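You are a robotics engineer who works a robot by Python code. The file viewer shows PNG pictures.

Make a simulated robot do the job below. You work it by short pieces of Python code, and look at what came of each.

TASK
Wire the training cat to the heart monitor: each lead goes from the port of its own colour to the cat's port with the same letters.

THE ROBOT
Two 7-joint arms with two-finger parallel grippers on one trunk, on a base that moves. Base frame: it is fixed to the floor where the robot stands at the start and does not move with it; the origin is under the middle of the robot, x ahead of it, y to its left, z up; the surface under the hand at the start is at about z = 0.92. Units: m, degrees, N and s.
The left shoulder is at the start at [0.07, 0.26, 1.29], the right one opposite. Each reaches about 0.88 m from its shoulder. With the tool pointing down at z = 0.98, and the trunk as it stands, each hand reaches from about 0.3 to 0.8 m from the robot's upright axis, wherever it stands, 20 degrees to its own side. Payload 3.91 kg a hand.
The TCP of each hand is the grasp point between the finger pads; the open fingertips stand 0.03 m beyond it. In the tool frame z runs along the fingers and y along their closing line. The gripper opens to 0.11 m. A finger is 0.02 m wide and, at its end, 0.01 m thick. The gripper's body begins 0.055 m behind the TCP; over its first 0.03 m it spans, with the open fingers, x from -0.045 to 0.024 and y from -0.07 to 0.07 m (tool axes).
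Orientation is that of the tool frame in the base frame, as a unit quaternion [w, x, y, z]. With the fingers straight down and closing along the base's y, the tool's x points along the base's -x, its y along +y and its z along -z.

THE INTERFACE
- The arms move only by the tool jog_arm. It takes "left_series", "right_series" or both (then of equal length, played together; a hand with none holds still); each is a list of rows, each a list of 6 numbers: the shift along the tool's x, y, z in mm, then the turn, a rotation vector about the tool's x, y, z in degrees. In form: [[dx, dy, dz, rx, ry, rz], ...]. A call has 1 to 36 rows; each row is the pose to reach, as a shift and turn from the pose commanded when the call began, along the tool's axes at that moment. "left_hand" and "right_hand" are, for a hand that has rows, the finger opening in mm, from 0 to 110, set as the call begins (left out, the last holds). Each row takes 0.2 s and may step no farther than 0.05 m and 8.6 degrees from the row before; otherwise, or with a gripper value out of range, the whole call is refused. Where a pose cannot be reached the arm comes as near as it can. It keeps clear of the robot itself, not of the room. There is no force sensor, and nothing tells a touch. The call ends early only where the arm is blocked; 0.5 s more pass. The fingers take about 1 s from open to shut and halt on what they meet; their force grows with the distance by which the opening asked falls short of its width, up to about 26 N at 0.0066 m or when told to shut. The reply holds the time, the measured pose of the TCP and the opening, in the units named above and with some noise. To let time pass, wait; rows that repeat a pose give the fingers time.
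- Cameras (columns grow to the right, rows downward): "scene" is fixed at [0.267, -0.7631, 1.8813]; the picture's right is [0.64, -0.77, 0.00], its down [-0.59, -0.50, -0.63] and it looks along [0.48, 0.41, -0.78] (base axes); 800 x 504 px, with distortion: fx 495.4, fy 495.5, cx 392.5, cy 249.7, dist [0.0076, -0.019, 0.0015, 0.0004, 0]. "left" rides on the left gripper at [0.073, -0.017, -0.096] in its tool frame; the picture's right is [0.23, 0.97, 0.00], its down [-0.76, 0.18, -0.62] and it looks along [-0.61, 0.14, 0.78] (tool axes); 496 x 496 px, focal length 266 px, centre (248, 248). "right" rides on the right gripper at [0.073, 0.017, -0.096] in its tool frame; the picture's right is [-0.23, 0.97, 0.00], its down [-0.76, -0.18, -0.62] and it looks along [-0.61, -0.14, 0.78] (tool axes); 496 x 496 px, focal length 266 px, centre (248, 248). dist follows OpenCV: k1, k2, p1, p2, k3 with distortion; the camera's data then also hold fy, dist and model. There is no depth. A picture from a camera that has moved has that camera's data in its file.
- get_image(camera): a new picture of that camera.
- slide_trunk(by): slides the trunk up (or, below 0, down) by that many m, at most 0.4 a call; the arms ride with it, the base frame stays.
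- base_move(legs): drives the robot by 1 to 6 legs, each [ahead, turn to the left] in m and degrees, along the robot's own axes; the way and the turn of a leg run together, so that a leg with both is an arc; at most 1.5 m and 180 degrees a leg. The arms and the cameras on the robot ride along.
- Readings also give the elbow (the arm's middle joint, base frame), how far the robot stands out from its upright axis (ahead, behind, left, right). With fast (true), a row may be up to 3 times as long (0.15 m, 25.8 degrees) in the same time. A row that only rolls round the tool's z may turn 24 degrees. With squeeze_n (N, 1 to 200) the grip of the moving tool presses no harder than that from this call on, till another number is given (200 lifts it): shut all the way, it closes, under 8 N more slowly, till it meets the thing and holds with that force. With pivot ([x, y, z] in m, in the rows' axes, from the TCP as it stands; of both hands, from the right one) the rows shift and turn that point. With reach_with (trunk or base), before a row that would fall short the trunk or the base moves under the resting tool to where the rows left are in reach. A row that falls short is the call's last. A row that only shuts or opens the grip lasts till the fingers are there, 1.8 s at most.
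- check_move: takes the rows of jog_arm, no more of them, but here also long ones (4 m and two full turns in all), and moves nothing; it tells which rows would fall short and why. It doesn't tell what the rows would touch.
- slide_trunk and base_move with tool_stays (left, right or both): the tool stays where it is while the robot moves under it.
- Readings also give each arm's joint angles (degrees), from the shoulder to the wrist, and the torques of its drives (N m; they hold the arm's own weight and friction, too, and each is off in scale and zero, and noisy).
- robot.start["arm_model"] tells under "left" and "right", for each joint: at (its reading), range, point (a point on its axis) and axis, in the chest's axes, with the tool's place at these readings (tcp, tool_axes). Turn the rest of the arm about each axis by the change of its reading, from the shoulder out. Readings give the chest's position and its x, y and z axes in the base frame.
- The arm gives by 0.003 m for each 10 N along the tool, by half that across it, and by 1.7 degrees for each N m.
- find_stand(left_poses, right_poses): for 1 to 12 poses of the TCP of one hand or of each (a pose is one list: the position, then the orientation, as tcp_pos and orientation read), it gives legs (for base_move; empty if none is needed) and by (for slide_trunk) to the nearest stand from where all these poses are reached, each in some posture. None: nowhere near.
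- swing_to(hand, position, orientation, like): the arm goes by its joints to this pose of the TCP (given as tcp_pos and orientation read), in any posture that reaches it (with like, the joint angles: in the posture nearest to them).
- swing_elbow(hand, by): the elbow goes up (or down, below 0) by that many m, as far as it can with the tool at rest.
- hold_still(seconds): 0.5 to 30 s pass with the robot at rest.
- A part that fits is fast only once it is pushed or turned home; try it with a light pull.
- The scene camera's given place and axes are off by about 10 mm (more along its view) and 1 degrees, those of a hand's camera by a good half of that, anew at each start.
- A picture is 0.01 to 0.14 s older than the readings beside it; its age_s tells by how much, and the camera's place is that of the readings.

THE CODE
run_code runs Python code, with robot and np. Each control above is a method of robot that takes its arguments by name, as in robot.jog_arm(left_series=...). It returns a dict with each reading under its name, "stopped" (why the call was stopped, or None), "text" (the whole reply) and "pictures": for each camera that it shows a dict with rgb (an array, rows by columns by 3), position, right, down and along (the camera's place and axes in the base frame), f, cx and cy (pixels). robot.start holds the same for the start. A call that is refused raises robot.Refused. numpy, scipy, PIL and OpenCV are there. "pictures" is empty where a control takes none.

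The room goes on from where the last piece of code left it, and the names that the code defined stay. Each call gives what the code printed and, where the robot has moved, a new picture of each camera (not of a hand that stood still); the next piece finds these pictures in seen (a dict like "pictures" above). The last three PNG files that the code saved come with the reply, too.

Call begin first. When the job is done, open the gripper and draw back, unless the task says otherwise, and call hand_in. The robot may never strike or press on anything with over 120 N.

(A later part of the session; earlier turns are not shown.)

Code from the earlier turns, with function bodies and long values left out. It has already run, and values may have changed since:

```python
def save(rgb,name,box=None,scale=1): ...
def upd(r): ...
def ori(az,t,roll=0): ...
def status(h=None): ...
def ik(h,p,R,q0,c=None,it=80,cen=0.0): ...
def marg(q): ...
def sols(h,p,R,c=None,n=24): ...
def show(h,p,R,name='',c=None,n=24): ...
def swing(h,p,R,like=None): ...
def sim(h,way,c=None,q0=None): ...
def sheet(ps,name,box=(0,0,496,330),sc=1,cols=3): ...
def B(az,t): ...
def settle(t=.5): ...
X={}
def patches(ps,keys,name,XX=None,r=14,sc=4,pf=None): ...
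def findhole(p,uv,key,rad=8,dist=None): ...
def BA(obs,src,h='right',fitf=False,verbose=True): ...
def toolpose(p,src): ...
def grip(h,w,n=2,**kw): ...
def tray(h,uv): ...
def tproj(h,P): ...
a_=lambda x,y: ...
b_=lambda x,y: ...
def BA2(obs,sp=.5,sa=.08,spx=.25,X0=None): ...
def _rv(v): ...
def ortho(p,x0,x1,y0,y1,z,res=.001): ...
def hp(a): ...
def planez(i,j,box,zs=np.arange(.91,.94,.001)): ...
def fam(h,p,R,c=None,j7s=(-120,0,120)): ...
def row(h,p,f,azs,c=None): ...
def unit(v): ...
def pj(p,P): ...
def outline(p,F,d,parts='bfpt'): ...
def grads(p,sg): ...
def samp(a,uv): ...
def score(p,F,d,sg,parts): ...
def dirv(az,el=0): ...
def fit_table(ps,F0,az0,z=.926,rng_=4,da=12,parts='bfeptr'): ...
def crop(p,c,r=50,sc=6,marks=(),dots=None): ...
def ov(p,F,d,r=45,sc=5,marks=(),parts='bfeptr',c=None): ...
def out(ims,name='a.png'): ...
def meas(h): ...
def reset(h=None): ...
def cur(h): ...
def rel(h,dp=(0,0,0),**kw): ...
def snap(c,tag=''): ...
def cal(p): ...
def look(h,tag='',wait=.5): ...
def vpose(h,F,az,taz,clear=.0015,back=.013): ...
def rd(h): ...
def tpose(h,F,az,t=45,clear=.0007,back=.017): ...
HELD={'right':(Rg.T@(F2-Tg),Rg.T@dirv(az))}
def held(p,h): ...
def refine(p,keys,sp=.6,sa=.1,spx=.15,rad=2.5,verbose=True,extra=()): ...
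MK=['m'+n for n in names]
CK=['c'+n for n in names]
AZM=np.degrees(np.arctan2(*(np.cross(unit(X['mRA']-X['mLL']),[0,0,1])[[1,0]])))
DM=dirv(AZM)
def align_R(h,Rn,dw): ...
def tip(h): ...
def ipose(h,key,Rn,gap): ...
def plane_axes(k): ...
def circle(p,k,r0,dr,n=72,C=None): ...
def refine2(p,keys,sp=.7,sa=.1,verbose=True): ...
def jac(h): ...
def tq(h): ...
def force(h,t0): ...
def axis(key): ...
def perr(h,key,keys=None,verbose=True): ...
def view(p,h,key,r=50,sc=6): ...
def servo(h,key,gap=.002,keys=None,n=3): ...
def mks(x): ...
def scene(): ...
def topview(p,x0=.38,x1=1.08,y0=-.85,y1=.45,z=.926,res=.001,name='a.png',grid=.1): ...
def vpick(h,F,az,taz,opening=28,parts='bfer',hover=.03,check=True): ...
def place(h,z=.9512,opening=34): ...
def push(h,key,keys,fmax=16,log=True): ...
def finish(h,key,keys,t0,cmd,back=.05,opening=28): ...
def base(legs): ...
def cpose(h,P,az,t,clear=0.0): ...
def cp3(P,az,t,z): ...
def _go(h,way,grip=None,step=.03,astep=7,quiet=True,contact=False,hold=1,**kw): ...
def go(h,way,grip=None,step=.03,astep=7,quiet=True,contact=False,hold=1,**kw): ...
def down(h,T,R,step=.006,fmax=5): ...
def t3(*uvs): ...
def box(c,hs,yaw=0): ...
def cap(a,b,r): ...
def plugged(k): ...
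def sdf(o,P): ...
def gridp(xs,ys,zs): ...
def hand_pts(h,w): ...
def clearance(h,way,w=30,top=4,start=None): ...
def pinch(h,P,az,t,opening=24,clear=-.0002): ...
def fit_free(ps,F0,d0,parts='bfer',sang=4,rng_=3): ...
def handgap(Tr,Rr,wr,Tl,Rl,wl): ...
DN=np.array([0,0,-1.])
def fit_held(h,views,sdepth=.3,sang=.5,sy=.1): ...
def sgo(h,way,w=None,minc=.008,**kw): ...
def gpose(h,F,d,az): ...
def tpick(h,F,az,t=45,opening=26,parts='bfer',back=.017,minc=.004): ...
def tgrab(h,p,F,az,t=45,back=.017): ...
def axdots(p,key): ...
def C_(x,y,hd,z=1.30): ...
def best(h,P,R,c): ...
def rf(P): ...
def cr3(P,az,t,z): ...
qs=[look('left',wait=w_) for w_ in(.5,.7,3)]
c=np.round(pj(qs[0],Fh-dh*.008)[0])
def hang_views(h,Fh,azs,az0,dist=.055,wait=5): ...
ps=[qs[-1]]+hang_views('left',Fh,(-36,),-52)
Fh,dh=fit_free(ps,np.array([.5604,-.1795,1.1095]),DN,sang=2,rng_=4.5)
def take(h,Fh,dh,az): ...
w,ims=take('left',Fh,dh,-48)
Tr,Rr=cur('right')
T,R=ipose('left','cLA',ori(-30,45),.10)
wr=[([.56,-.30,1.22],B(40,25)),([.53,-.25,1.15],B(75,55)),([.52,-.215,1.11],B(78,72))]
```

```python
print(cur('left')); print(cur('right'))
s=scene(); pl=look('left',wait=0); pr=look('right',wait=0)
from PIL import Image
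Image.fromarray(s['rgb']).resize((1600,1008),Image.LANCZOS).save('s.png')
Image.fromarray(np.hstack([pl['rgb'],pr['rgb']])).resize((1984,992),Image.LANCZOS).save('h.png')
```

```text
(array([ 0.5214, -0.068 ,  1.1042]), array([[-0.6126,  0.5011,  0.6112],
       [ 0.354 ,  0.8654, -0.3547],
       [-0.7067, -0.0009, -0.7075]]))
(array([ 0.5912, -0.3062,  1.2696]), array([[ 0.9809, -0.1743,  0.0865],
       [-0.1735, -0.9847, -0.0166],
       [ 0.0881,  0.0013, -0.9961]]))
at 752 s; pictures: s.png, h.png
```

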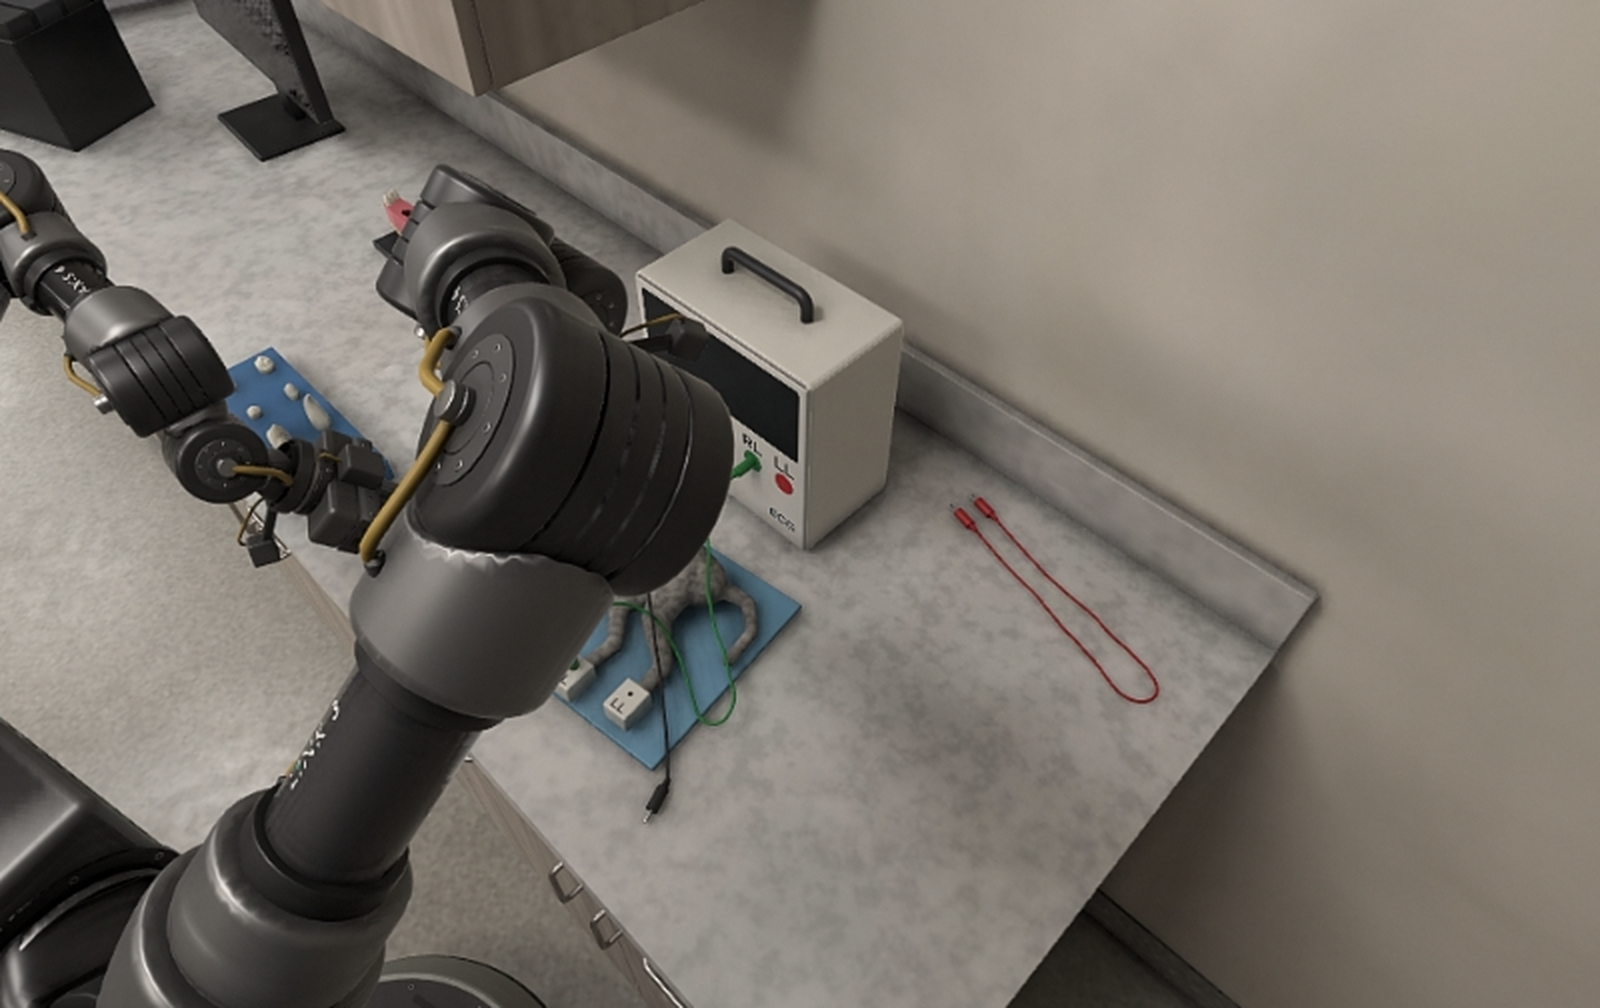

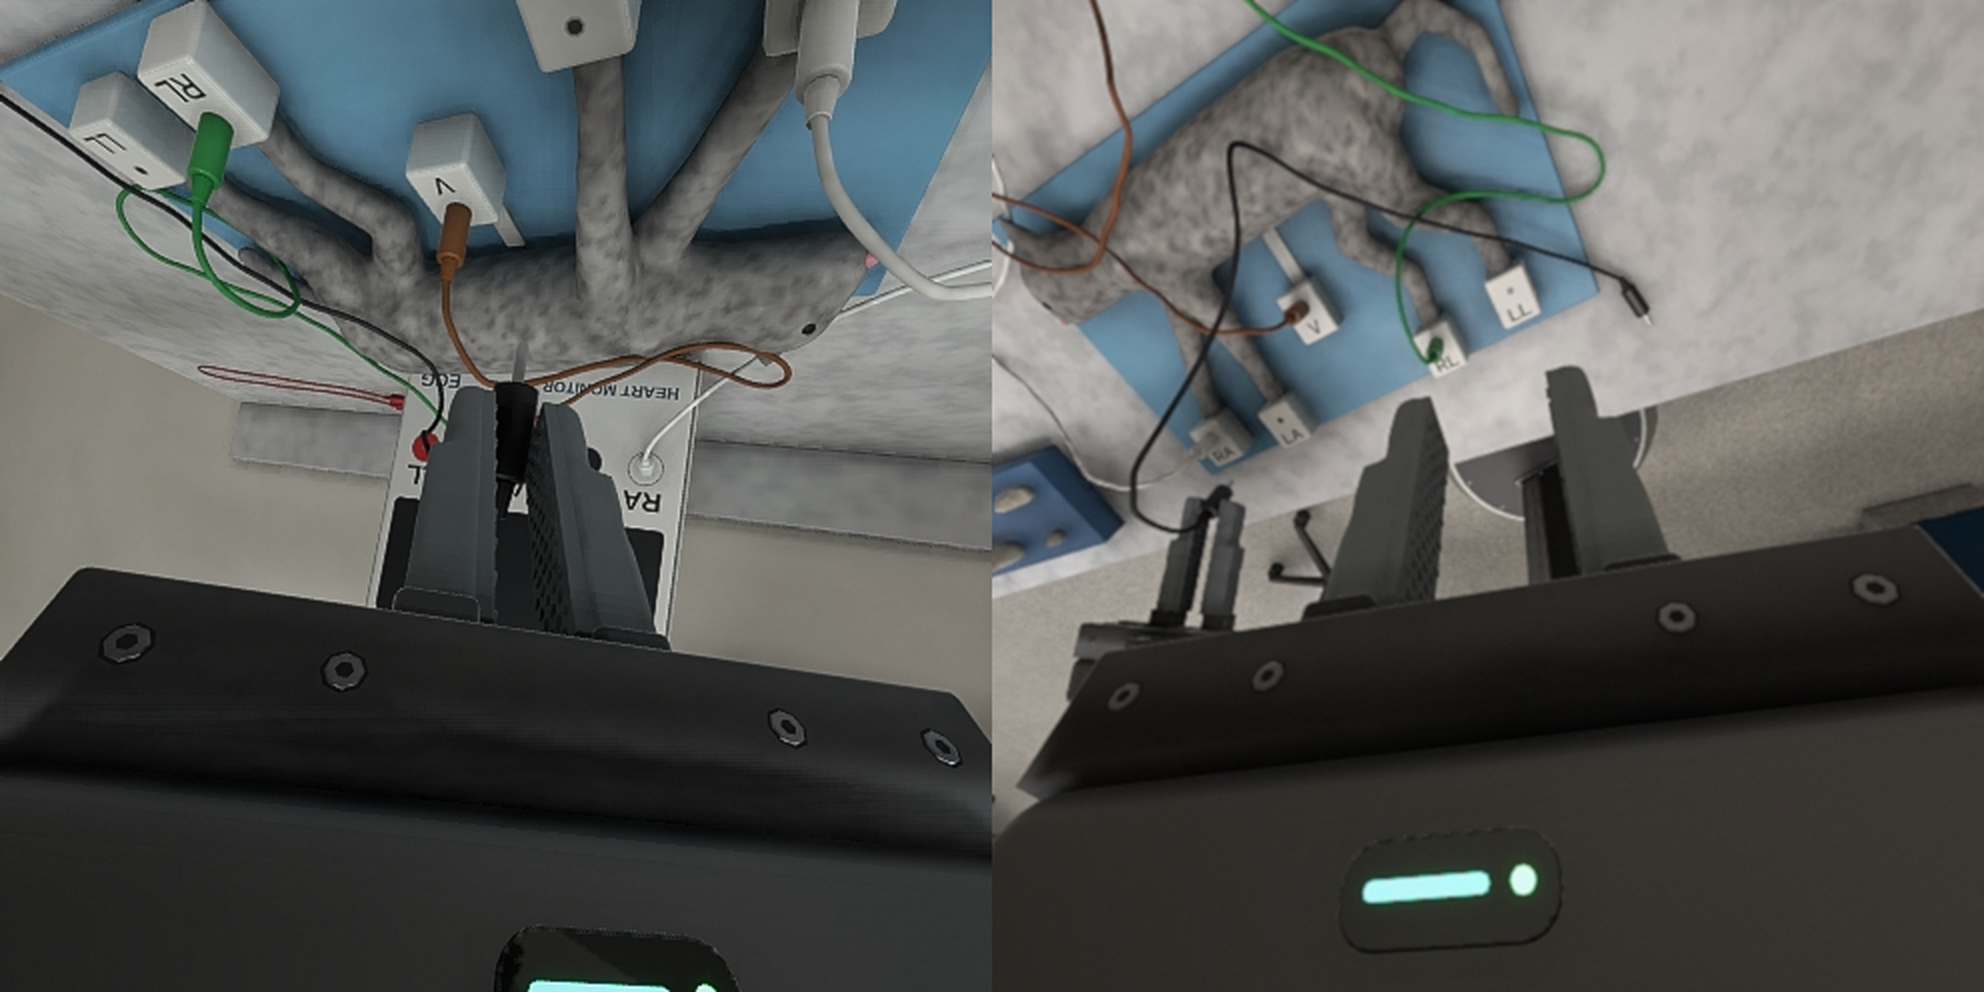

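```python
print(HELD); print(MK,CK,DN,DM,AZM); print(X.keys())
status()
```

```text
{'left': (array([ 0.0078, -0.0002,  0.0375]), array([0.7058, 0.    , 0.7085]))}
['mRA', 'mLA', 'mV', 'mRL', 'mLL'] ['cRA', 'cLA', 'cV', 'cRL', 'cLL'] [ 0.  0. -1.] [ 0.9973 -0.0739  0.    ] -4.237769727698531
dict_keys(['mRA', 'mLA', 'mV', 'mRL', 'mLL', 'cRA', 'cLA', 'cV', 'cRL', 'cLL'])
left [ 0.5222 -0.0676  1.1038] z [ 0.611 -0.358 -0.706] x [-0.611  0.353 -0.708] w 0.0112 q [98.9, 25.7, -102.7, 132.6, -56.1, -40.4, 148.2] el [0.4047, 0.2604, 1.3598]
right [ 0.5919 -0.3061  1.2692] z [ 0.087 -0.02  -0.996] x [ 0.981 -0.173  0.089] w 0.0302 q [138.9, 19.6, -124.2, 104.1, -65.6, 35.4, 8.5] el [0.4318, -0.5095, 1.5707]
at 752 s; pictures: none, as the robot has not moved
```

```python
s=scene(); a1=crop(s,np.array([330,315]),45,6); a2=crop(pr,np.array([222,108]),45,6)
out([a1,a2],'b.png')
print(wr)
sgo('right',wr,grip=90)
pl=refine2(look('left'),CK+MK); pr=refine2(look('right',wait=0),CK)
old=HELD['left']
HELD['left']=fit_held('left',[(pl,pl,'fpt'),(pl,pr,'hfptr')],sdepth=1.5,sang=1.5)
print(old,HELD['left'])
out([ov(pl,*held(pl,'left'),r=45,sc=6,parts='hfpt'),ov(pr,*held(pl,'left'),r=45,sc=6,parts='hfptr')])
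```

```text
[([0.56, -0.3, 1.22], array([[ 0.6943,  0.6428,  0.3237],
       [ 0.5826, -0.766 ,  0.2717],
       [ 0.4226,  0.    , -0.9063]])), ([0.53, -0.25, 1.15], array([[ 0.1485,  0.9659,  0.212 ],
       [ 0.554 , -0.2588,  0.7912],
       [ 0.8192,  0.    , -0.5736]])), ([0.52, -0.215, 1.11], array([[ 0.0642,  0.9781,  0.1977],
       [ 0.3023, -0.2079,  0.9303],
       [ 0.9511,  0.    , -0.309 ]]))]
clear mm: body-pcRL 94, finger-pcRL 95, finger-pcV 104, body-hlegs 116 | q [  76.   54. -101.  130.   -3.  -12. -108.]
refine left [ 0.45  0.56  0.1   0.08 -0.05 -0.09] {'cLA': 0.09, 'cV': 1.03, 'cRL': 0.85, 'cLL': 0.25, 'mRA': 0.03, 'mLL': 0.05}
refine right [-0.13 -0.39 -0.01  0.01  0.   -0.14] {'cRA': 1.49, 'cLA': 0.29}
held fit [ 0.02 -0.14 -0.03 -0.47]
(array([ 0.0078, -0.0002,  0.0375]), array([0.7058, 0.    , 0.7085])) (array([ 0.0078, -0.0001,  0.0375]), array([0.7115, 0.    , 0.7027]))
at 756 s; pictures: scene, right, b.png, a.png
```

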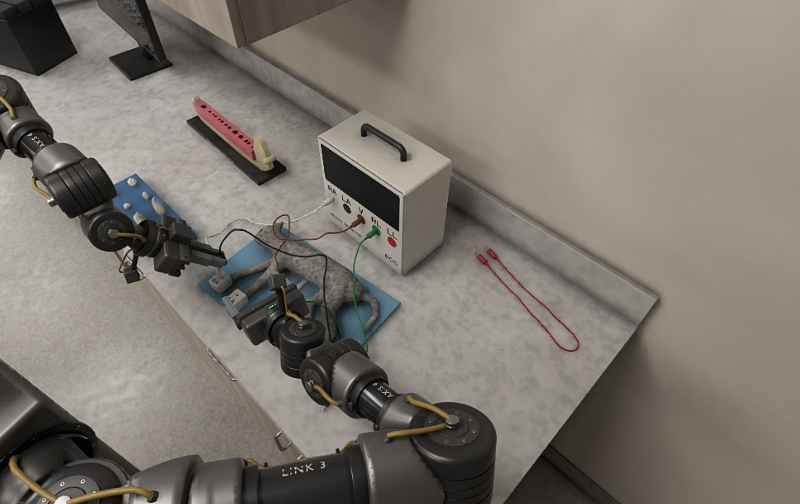

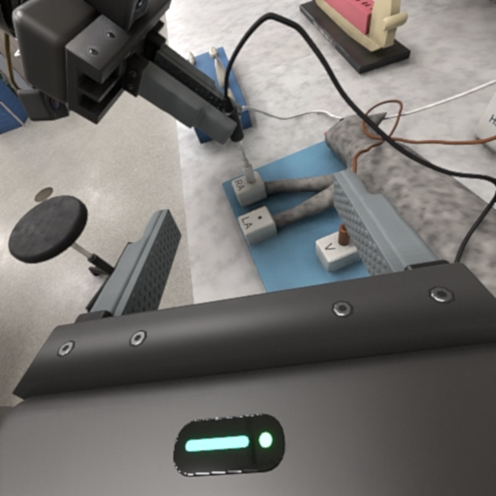

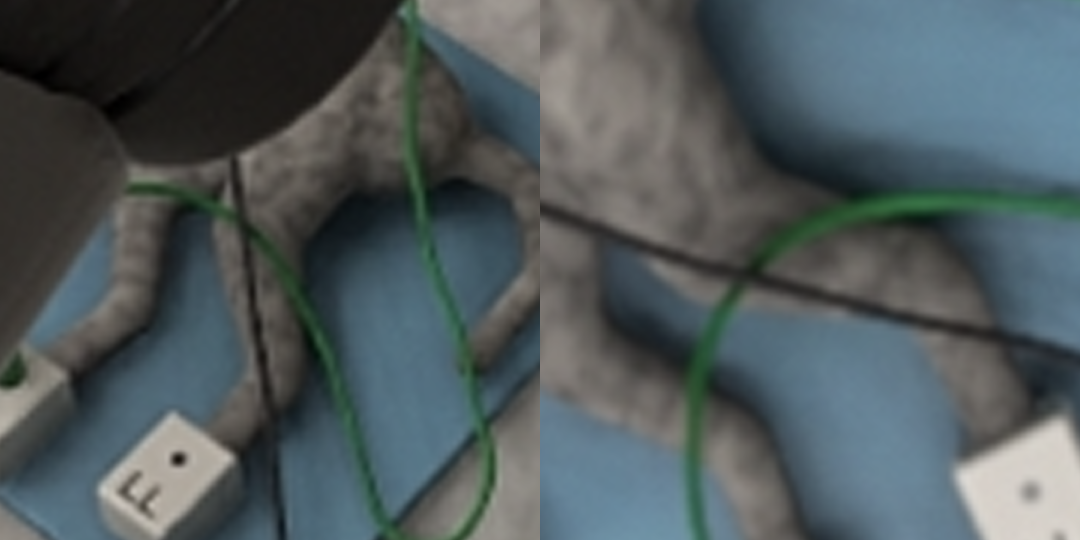

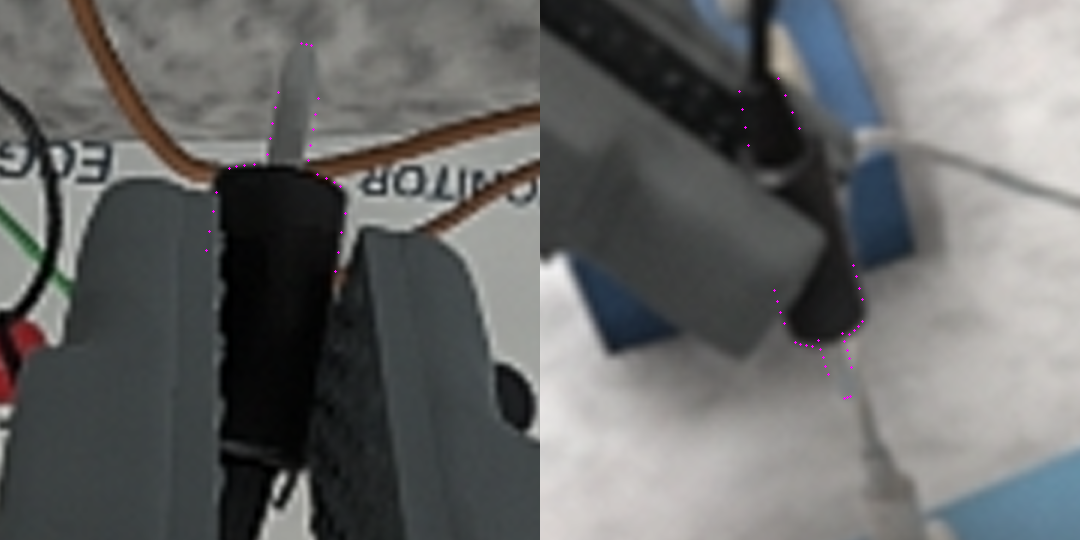

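```python
Rn=ori(-30,45)
T,R=ipose('left','cLA',Rn,-.014)
print(handgap(*cur('right'),90,T,R,12)); clearance('left',[(T,R)],28)
T2,R2=ipose('left','cLA',Rn,.025)
sgo('left',[(T2,R2)],step=.015)
p,dep,lat=perr('left','cLA',CK)
pr=refine2(look('right',wait=0),CK)
out([view(p,'left','cLA',r=70,sc=4),ov(pr,*held(p,'left'),r=70,sc=4,parts='hfptr',marks=axdots(pr,'cLA'))])
```

```text
[(63, 'finger', 'body'), (110, 'finger', 'wrist'), (116, 'finger', 'finger')]
clear mm: finger-cLA 4, finger-flegs 6, finger-cRA 23, finger-pcRA 25 | q [  77.   30. -104.  124.  -37.  -52.  117.]
clear mm: finger-flegs 39, finger-pcRA 39, finger-cLA 43, finger-cRA 55 | q [  86.   28. -105.  127.  -44.  -49.  130.]
refine left [ 1.61  0.37 -0.51  0.06  0.01 -0.24] {'cRA': 0.08, 'cLA': 0.21, 'cLL': 0.07}
depth -23.92 lateral [1.29 0.65 0.  ] tilt [0.02 0.32 0.  ]
refine right [-0.21 -0.09 -0.09 -0.01  0.01  0.01] {'cLA': 0.01}
at 759 s; pictures: scene, left, a.png
```

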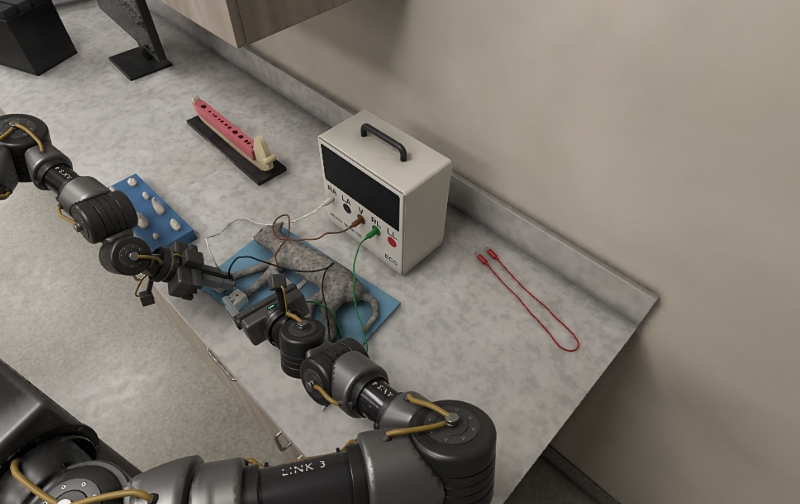

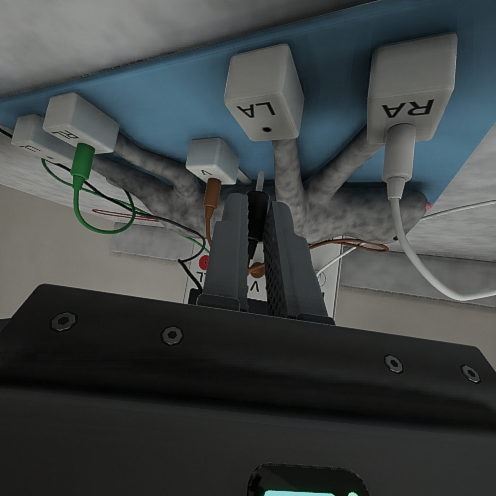

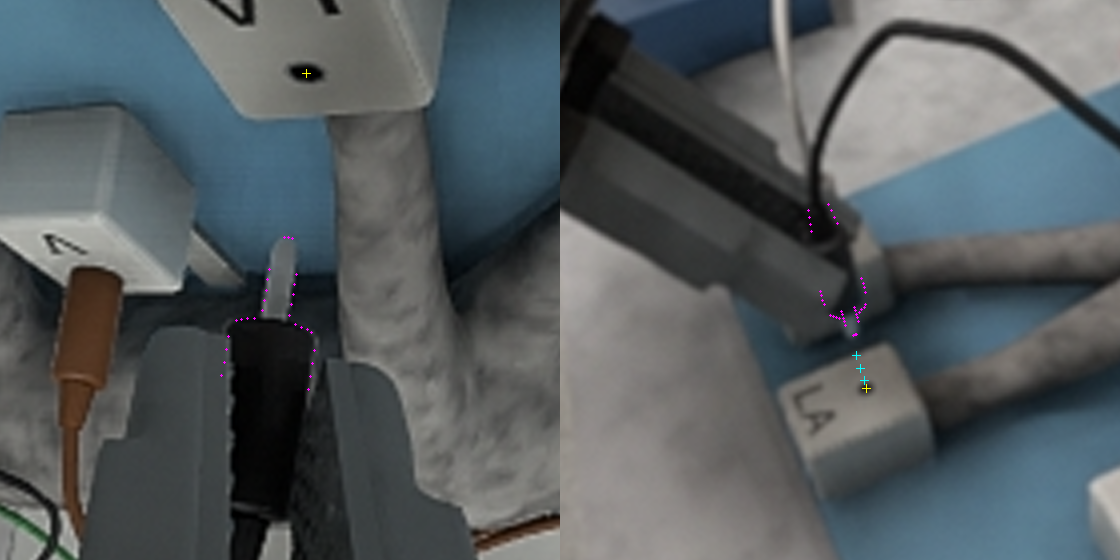

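```python
p,dep,lat=servo('left','cLA',gap=.008,keys=CK,n=1)
p,dep,lat=servo('left','cLA',gap=.0025,keys=CK,n=3)
pr=refine2(look('right',wait=0),CK)
out([view(p,'left','cLA',r=40,sc=7),ov(pr,*held(p,'left'),r=20,sc=14,parts='hfpt',marks=axdots(pr,'cLA'),c=np.round(pj(pr,X['cLA']+[0,0,.008])[0]))])
```

```text
refine left [ 0.92  0.49  0.14  0.13 -0.01 -0.01] {'cLA': 0.02, 'cLL': 0.03}
depth -24.57 lateral [0.66 0.89 0.  ] tilt [0.04 0.39 0.  ]
refine left [ 0.02  0.49  0.01  0.08 -0.33 -0.06] {'cLA': 0.07, 'cV': 0.81, 'cLL': 0.07}
depth -8.14 lateral [0.02 0.22 0.  ] tilt [0.38 0.33 0.  ]
refine left [-0.08  0.62  0.32  0.09 -0.13  0.04] {'cLA': 0.05, 'cV': 0.57, 'cLL': 0.07}
depth -8.37 lateral [-0.23  0.4   0.  ] tilt [0.17 0.36 0.  ]
refine left [ 0.25  1.13  0.01  0.01 -0.    0.  ] {'cLA': 0.01}
depth -1.98 lateral [0.17 0.21 0.  ] tilt [-0.02  0.27  0.  ]
refine left [-1.55  0.92  0.66  0.36 -0.02  0.56] {'cRA': 0.17, 'cLA': 0.92, 'cLL': 0.04}
depth -3.13 lateral [-1.66  0.14  0.  ] tilt [0.04 0.64 0.  ]
refine left [ 0.23  1.   -0.02  0.01 -0.    0.  ] {'cLA': 0.01}
depth -2.00 lateral [ 1.27 -0.18  0.  ] tilt [0.09 0.25 0.  ]
refine right [ 0.03  0.21  0.17  0.02 -0.   -0.  ] {'cLA': 0.01}
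at 764 s; pictures: scene, left, a.png
```

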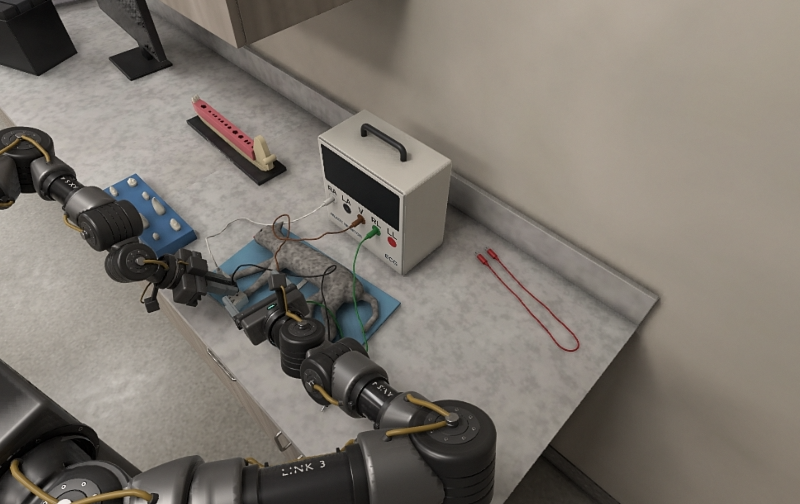

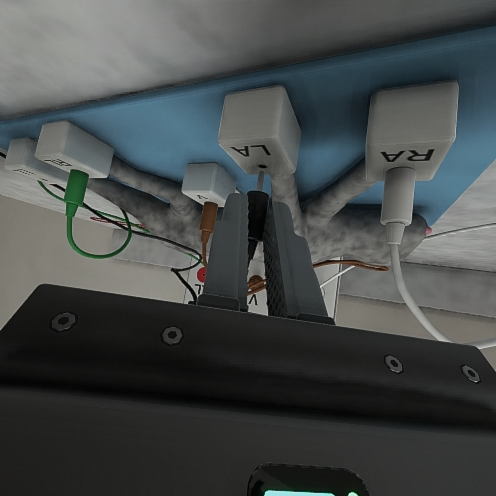

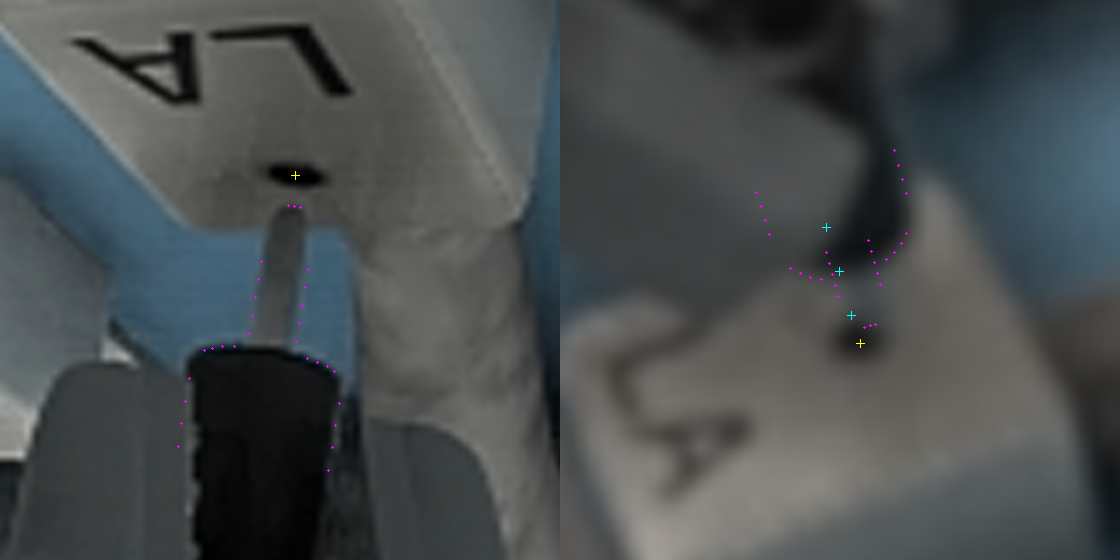

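```python
p,dep,lat=servo('left','cLA',gap=.0025,keys=['cLA'],n=2)
pr=refine2(look('right',wait=0),['cLA'])
out([view(p,'left','cLA',r=40,sc=7),ov(pr,*held(p,'left'),r=20,sc=14,parts='hfpt',marks=axdots(pr,'cLA'),c=np.round(pj(pr,X['cLA']+[0,0,.008])[0]))])
```

```text
refine left [ 0.19  0.91 -0.06  0.01 -0.    0.  ] {'cLA': 0.01}
depth -1.95 lateral [ 1.24 -0.29  0.  ] tilt [0.09 0.25 0.  ]
refine left [ 0.29  0.66  0.18  0.01 -0.01  0.  ] {'cLA': 0.01}
depth -2.55 lateral [ 0.26 -0.13  0.  ] tilt [0.02 0.26 0.  ]
refine left [ 0.33  0.62  0.27  0.01 -0.01  0.  ] {'cLA': 0.01}
depth -2.59 lateral [ 0.19 -0.07  0.  ] tilt [0.02 0.26 0.  ]
refine right [-0.03  0.1   0.08  0.01  0.    0.  ] {'cLA': 0.0}
at 767 s; pictures: scene, a.png
```

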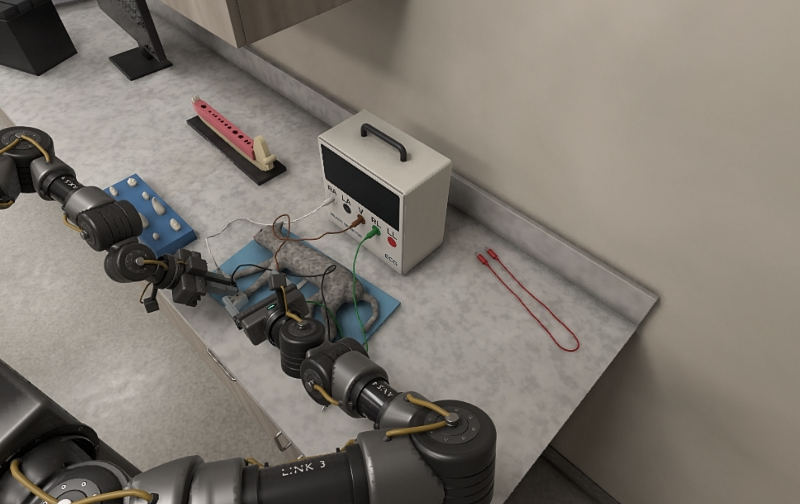

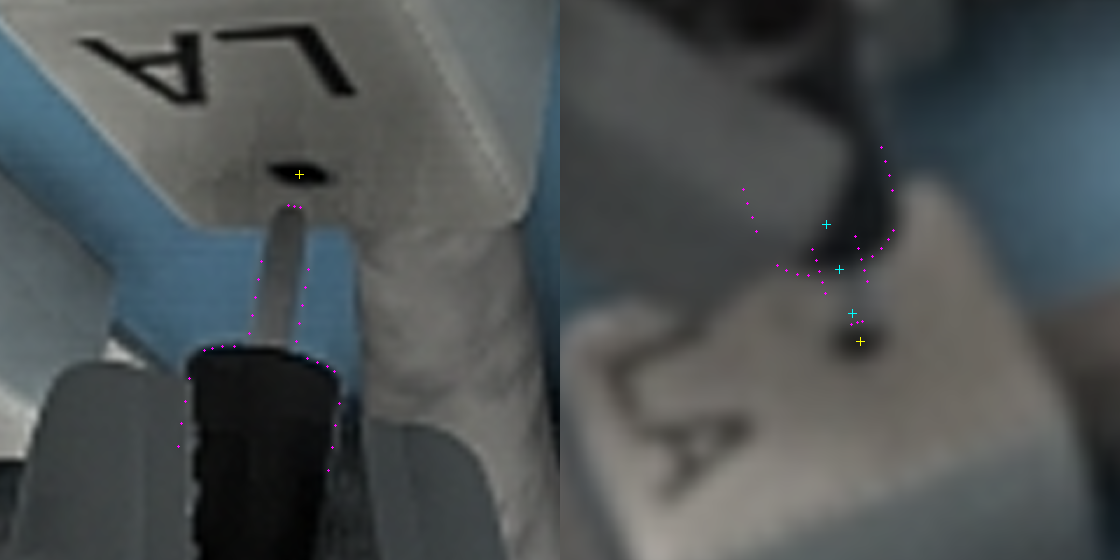

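```python
ims=[robot.get_image(camera='right')['pictures']['right']['rgb'].astype(float) for i in range(5)]
g=np.mean(ims,0).mean(2); c=np.round(pj(pr,X['cLA']+[0,0,.008])[0])
sub=g[int(c[1])-12:int(c[1])+12,int(c[0])-8:int(c[0])+9]
np.set_printoptions(linewidth=200)
print(sub.round(0).astype(int)); Fw,dw=held(p,'left')
print(c,pj(pr,np.array([Fw,Fw+dw*.007,Fw+dw*.014,X['cLA']]))-c+[8,12])
q=dict(pr);q['rgb']=np.clip((np.dstack([g]*3)-30)*2,0,255).astype(np.uint8)
out([crop(q,c,20,14),ov(q,Fw,dw,r=20,sc=14,parts='hfpt',marks=axdots(pr,'cLA'),c=c)])
```

```text
[[ 67  66  66  65  62  53  40  27  22  28  39  49  45  43  43  44  46]
 [ 70  68  68  68  70  69  65  51  36  28  36  48  47  46  47  49  50]
 [ 71  71  70  71  72  74  74  70  57  36  31  42  49  49  50  52  55]
 [ 73  73  73  74  75  75  75  75  66  41  27  38  49  50  51  52  54]
 [ 75  75  74  75  76  76  76  73  62  37  24  35  47  54  58  57  55]
 [ 74  75  76  76  76  77  75  70  52  29  23  31  50  72  80  72  61]
 [ 71  74  76  76  77  76  72  63  40  23  22  29  56  89  99  91  74]
 [ 66  70  73  74  74  73  68  54  32  21  22  27  54  90 102  99  87]
 [ 62  65  67  68  68  68  61  42  24  21  21  24  54  89 101 100  93]
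 [ 59  60  60  60  62  60  50  31  21  20  20  33  65  92 100  98  94]
 [ 58  57  57  57  57  50  34  22  19  22  34  57  82  95  98  97  95]
 [ 57  56  58  63  62  52  41  37  36  42  61  80  89  94  94  95  96]
 [ 57  60  66  73  76  74  69  67  63  64  78  88  90  91  91  92  95]
 [ 61  72  80  81  79  81  83  82  76  70  78  86  90  90  91  91  93]
 [ 72  82  86  82  78  81  85  85  77  70  74  82  87  90  90  91  93]
 [ 84  86  86  82  80  80  84  80  66  59  64  71  85  87  87  90  92]
 [ 86  88  89  87  84  83  81  70  47  34  39  58  80  87  88  91  92]
 [ 86  86  89  90  89  86  81  71  51  38  46  66  83  86  89  90  91]
 [ 87  88  90  90  90  88  85  81  72  67  73  83  86  87  89  90  91]
 [ 90  92  93  92  91  89  88  87  85  82  83  86  86  89  90  91  92]
 [ 97  96  97  95  92  91  90  90  89  87  87  85  86  90  92  93  94]
 [ 93  92  98  99  96  94  94  93  92  90  89  88  88  92  94  94  96]
 [ 67  69  91 100  99  98  97  96  96  94  92  91  91  94  96  96  96]
 [ 59  67  93 104 104 103 102 102 100 100  98  95  93  96  97  97  97]]
[258. 213.] [[ 7.0662  7.7233]
 [ 8.1465 11.4387]
 [ 9.1888 15.0233]
 [ 9.4115 16.3411]]
at 767 s; pictures: a.png
```

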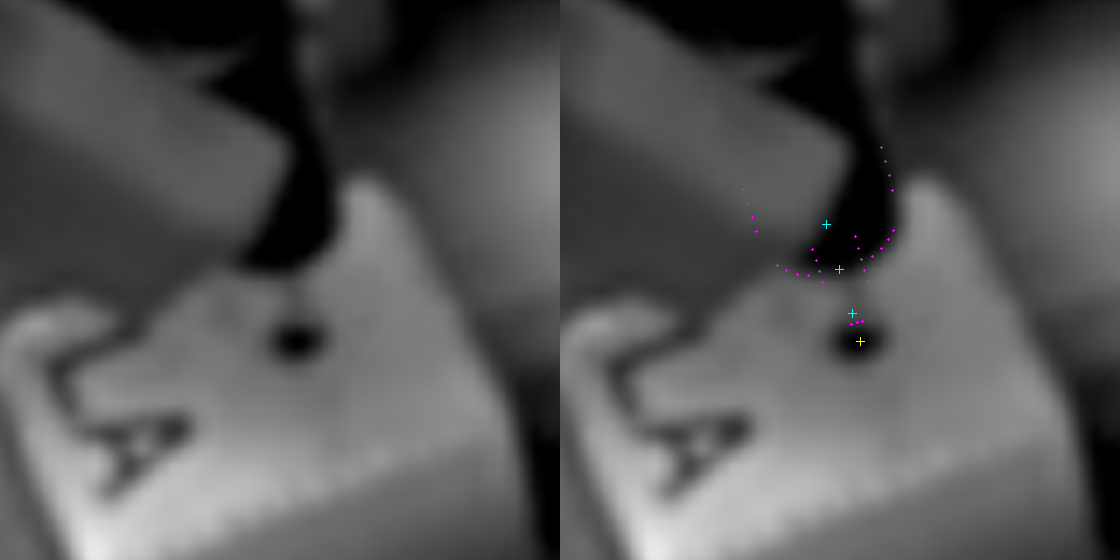

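```python
rel('left',(-.0005,.00025,0),contact=True)
ok,t0,cmd,dep,ims=push('left','cLA',['cLL'])
print(ok,cmd,dep)
out(ims[-5:])
```

```text
no landmarks
no landmarks
depth -2.27 lateral [-0.77 -0.14  0.  ] tilt [0.05 0.26 0.  ]
cmd 0.7 force [-0.3  0.   0.7] no landmarks
depth 0.76 lateral [-1.2  -0.66  0.  ] tilt [0.01 0.25 0.  ]
cmd 3.7 force [ 0.3 -0.5 -1.8] no landmarks
depth 3.63 lateral [-1.25 -0.33  0.  ] tilt [0.05 0.27 0.  ]
cmd 6.7 force [ 0.7 -0.7 -3.8] no landmarks
no landmarks
depth 5.77 lateral [-1.14 -0.33  0.  ] tilt [0.12 0.19 0.  ]
cmd 9.7 force [ 0.4 -0.4 -3.8] no landmarks
no landmarks
depth 8.67 lateral [-0.69 -0.59  0.  ] tilt [0.15 0.21 0.  ]
cmd 11.7 force [-1.   0.6 -4.9] no landmarks
no landmarks
depth 8.90 lateral [-0.33  0.3   0.  ] tilt [0.45 0.21 0.  ]
cmd 13.7 force [-1.   0.1 -7.2] no landmarks
no landmarks
depth 9.55 lateral [-0.79 -0.12  0.  ] tilt [0.44 0.08 0.  ]
cmd 15.7 force [ 0.7 -1.1 -8.7] no landmarks
depth 12.12 lateral [ 0.06 -0.12  0.  ] tilt [ 0.37 -0.08  0.  ]
cmd 17.7 force [ 0.4 -0.8 -8.2] no landmarks
no landmarks
depth 14.03 lateral [ 0.   -0.45  0.  ] tilt [ 0.39 -0.05  0.  ]
cmd 19.7 force [  0.6  -1.5 -10.4] no landmarks
no landmarks
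depth 14.16 lateral [-0.67  0.09  0.  ] tilt [ 0.48 -0.07  0.  ]
True 0.01973345187708407 0.014155976419083394
at 780 s; pictures: scene, left, a.png
```

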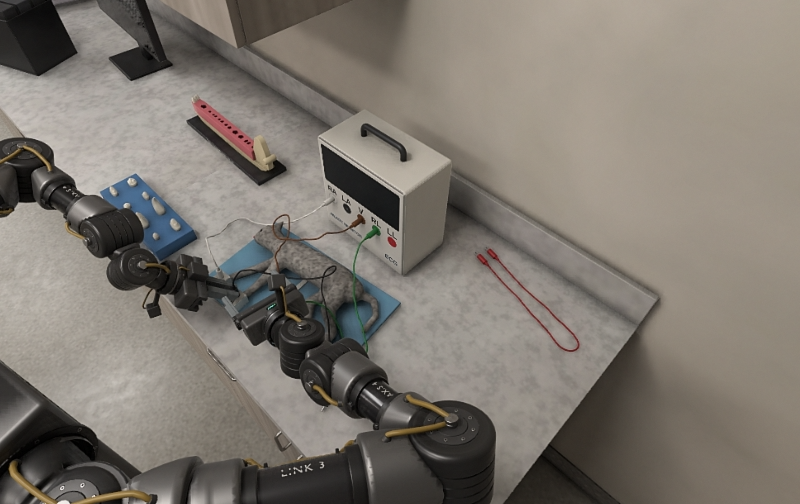

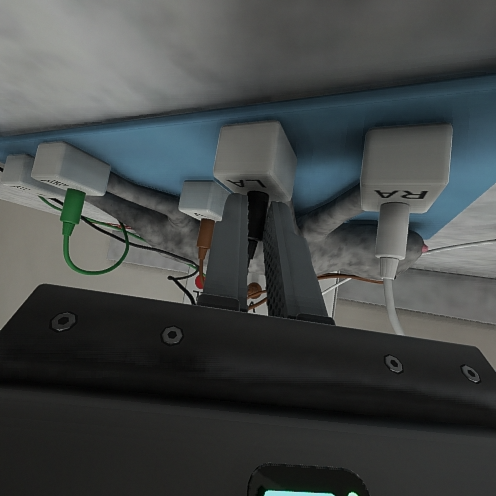

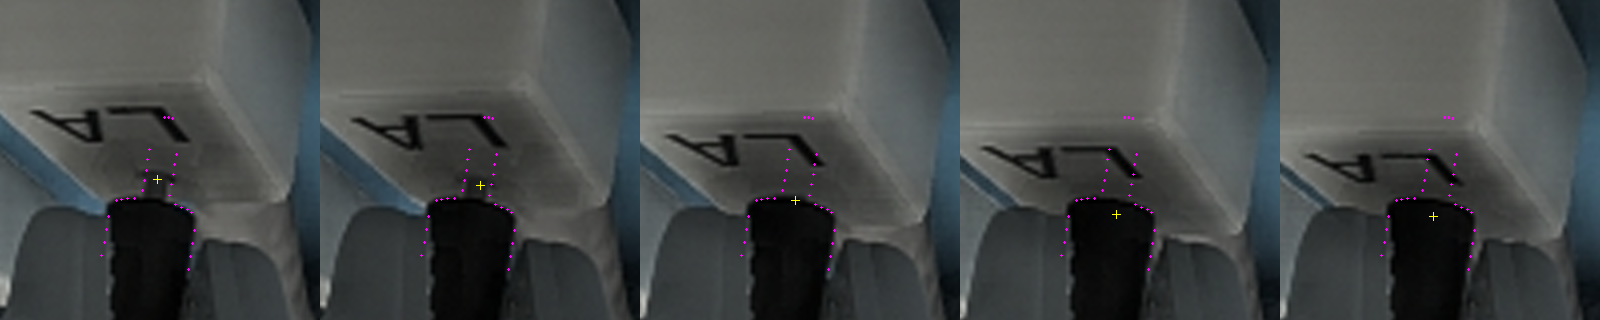

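```python
im=finish('left','cLA',['cLL'],t0,cmd,back=.05,opening=26)
plugged('cLA')
out([im])
```

```text
cmd 0.0122 force [-0.2  0.8  6.6] no landmarks
no landmarks
depth 13.76 lateral [-0.66 -0.02  0.  ] tilt [-0.55  0.28  0.  ]
cmd 0.0143 force [ 3.  -0.7  2.1] no landmarks
no landmarks
depth 13.53 lateral [-0.74 -0.69  0.  ] tilt [-0.16  0.18  0.  ]
left err mm [-0.1 -0.1  1. ] deg [0.05 0.24 0.04] q [  85.2   30.4 -105.8  134.   -47.6  -53.1  133.9] w 0.0264
no landmarks
no landmarks
at 786 s; pictures: scene, left, a.png
```

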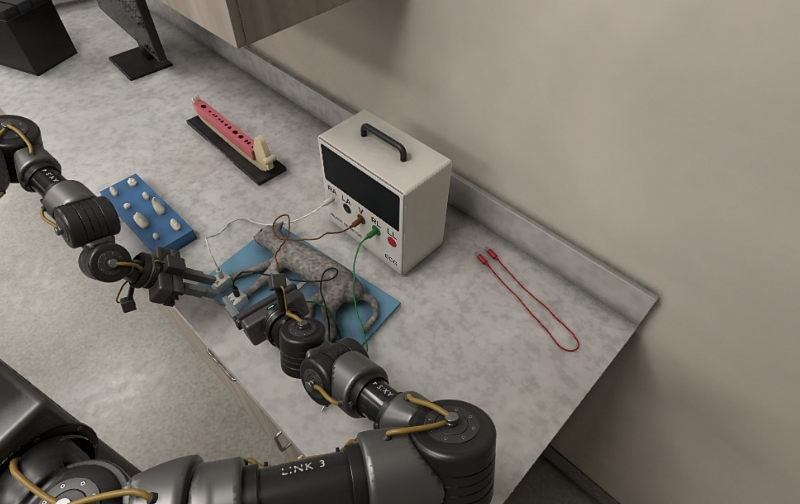

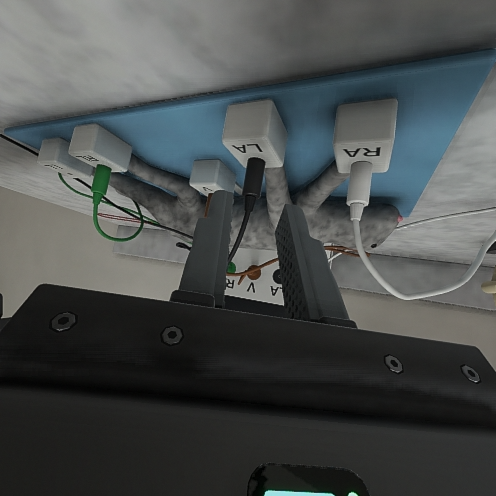

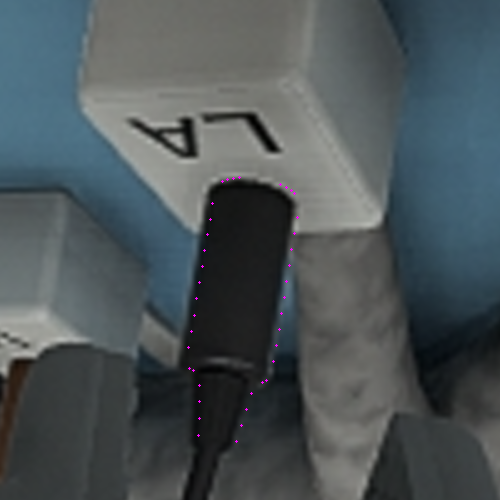

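```python
T,R=cur('left')
sgo('left',[(T+[-.02,.012,.04],R),(T+[-.02,.03,.16],ori(-30,35))],step=.025)
sgo('right',[([.52,-.26,1.16],B(75,55)),([.55,-.33,1.16],B(60,35))],grip=90)
pa=look('right'); pl=look('left',wait=0)
sgo('right',[([.56,-.36,1.15],B(20,20))])
pb=look('right'); s=scene()
Image.fromarray(np.hstack([pa['rgb'][:330],pb['rgb'][:330]])).resize((1984,660),Image.LANCZOS).save('h.png')
save(s['rgb'],'s.png',(180,170,480,440),4)
```

```text
clear mm: finger-pcLA 37, finger-pcRA 41, finger-cRA 51, finger-cLA 53 | q [ 129.   27. -116.  141.  -48.  -17.  160.]
clear mm: finger-pcRL 99, body-pcRL 108, finger-pcV 114, body-hlegs 128 | q [ 116.   53. -108.  134.  -51.   -5.  -59.]
clear mm: finger-pcRL 134, finger-hlegs 153, finger-cLL 160, finger-cRL 170 | q [ 127.   37. -120.  133.  -63.   -3.   -9.]
at 793 s; pictures: scene, right, left, h.png, s.png
```

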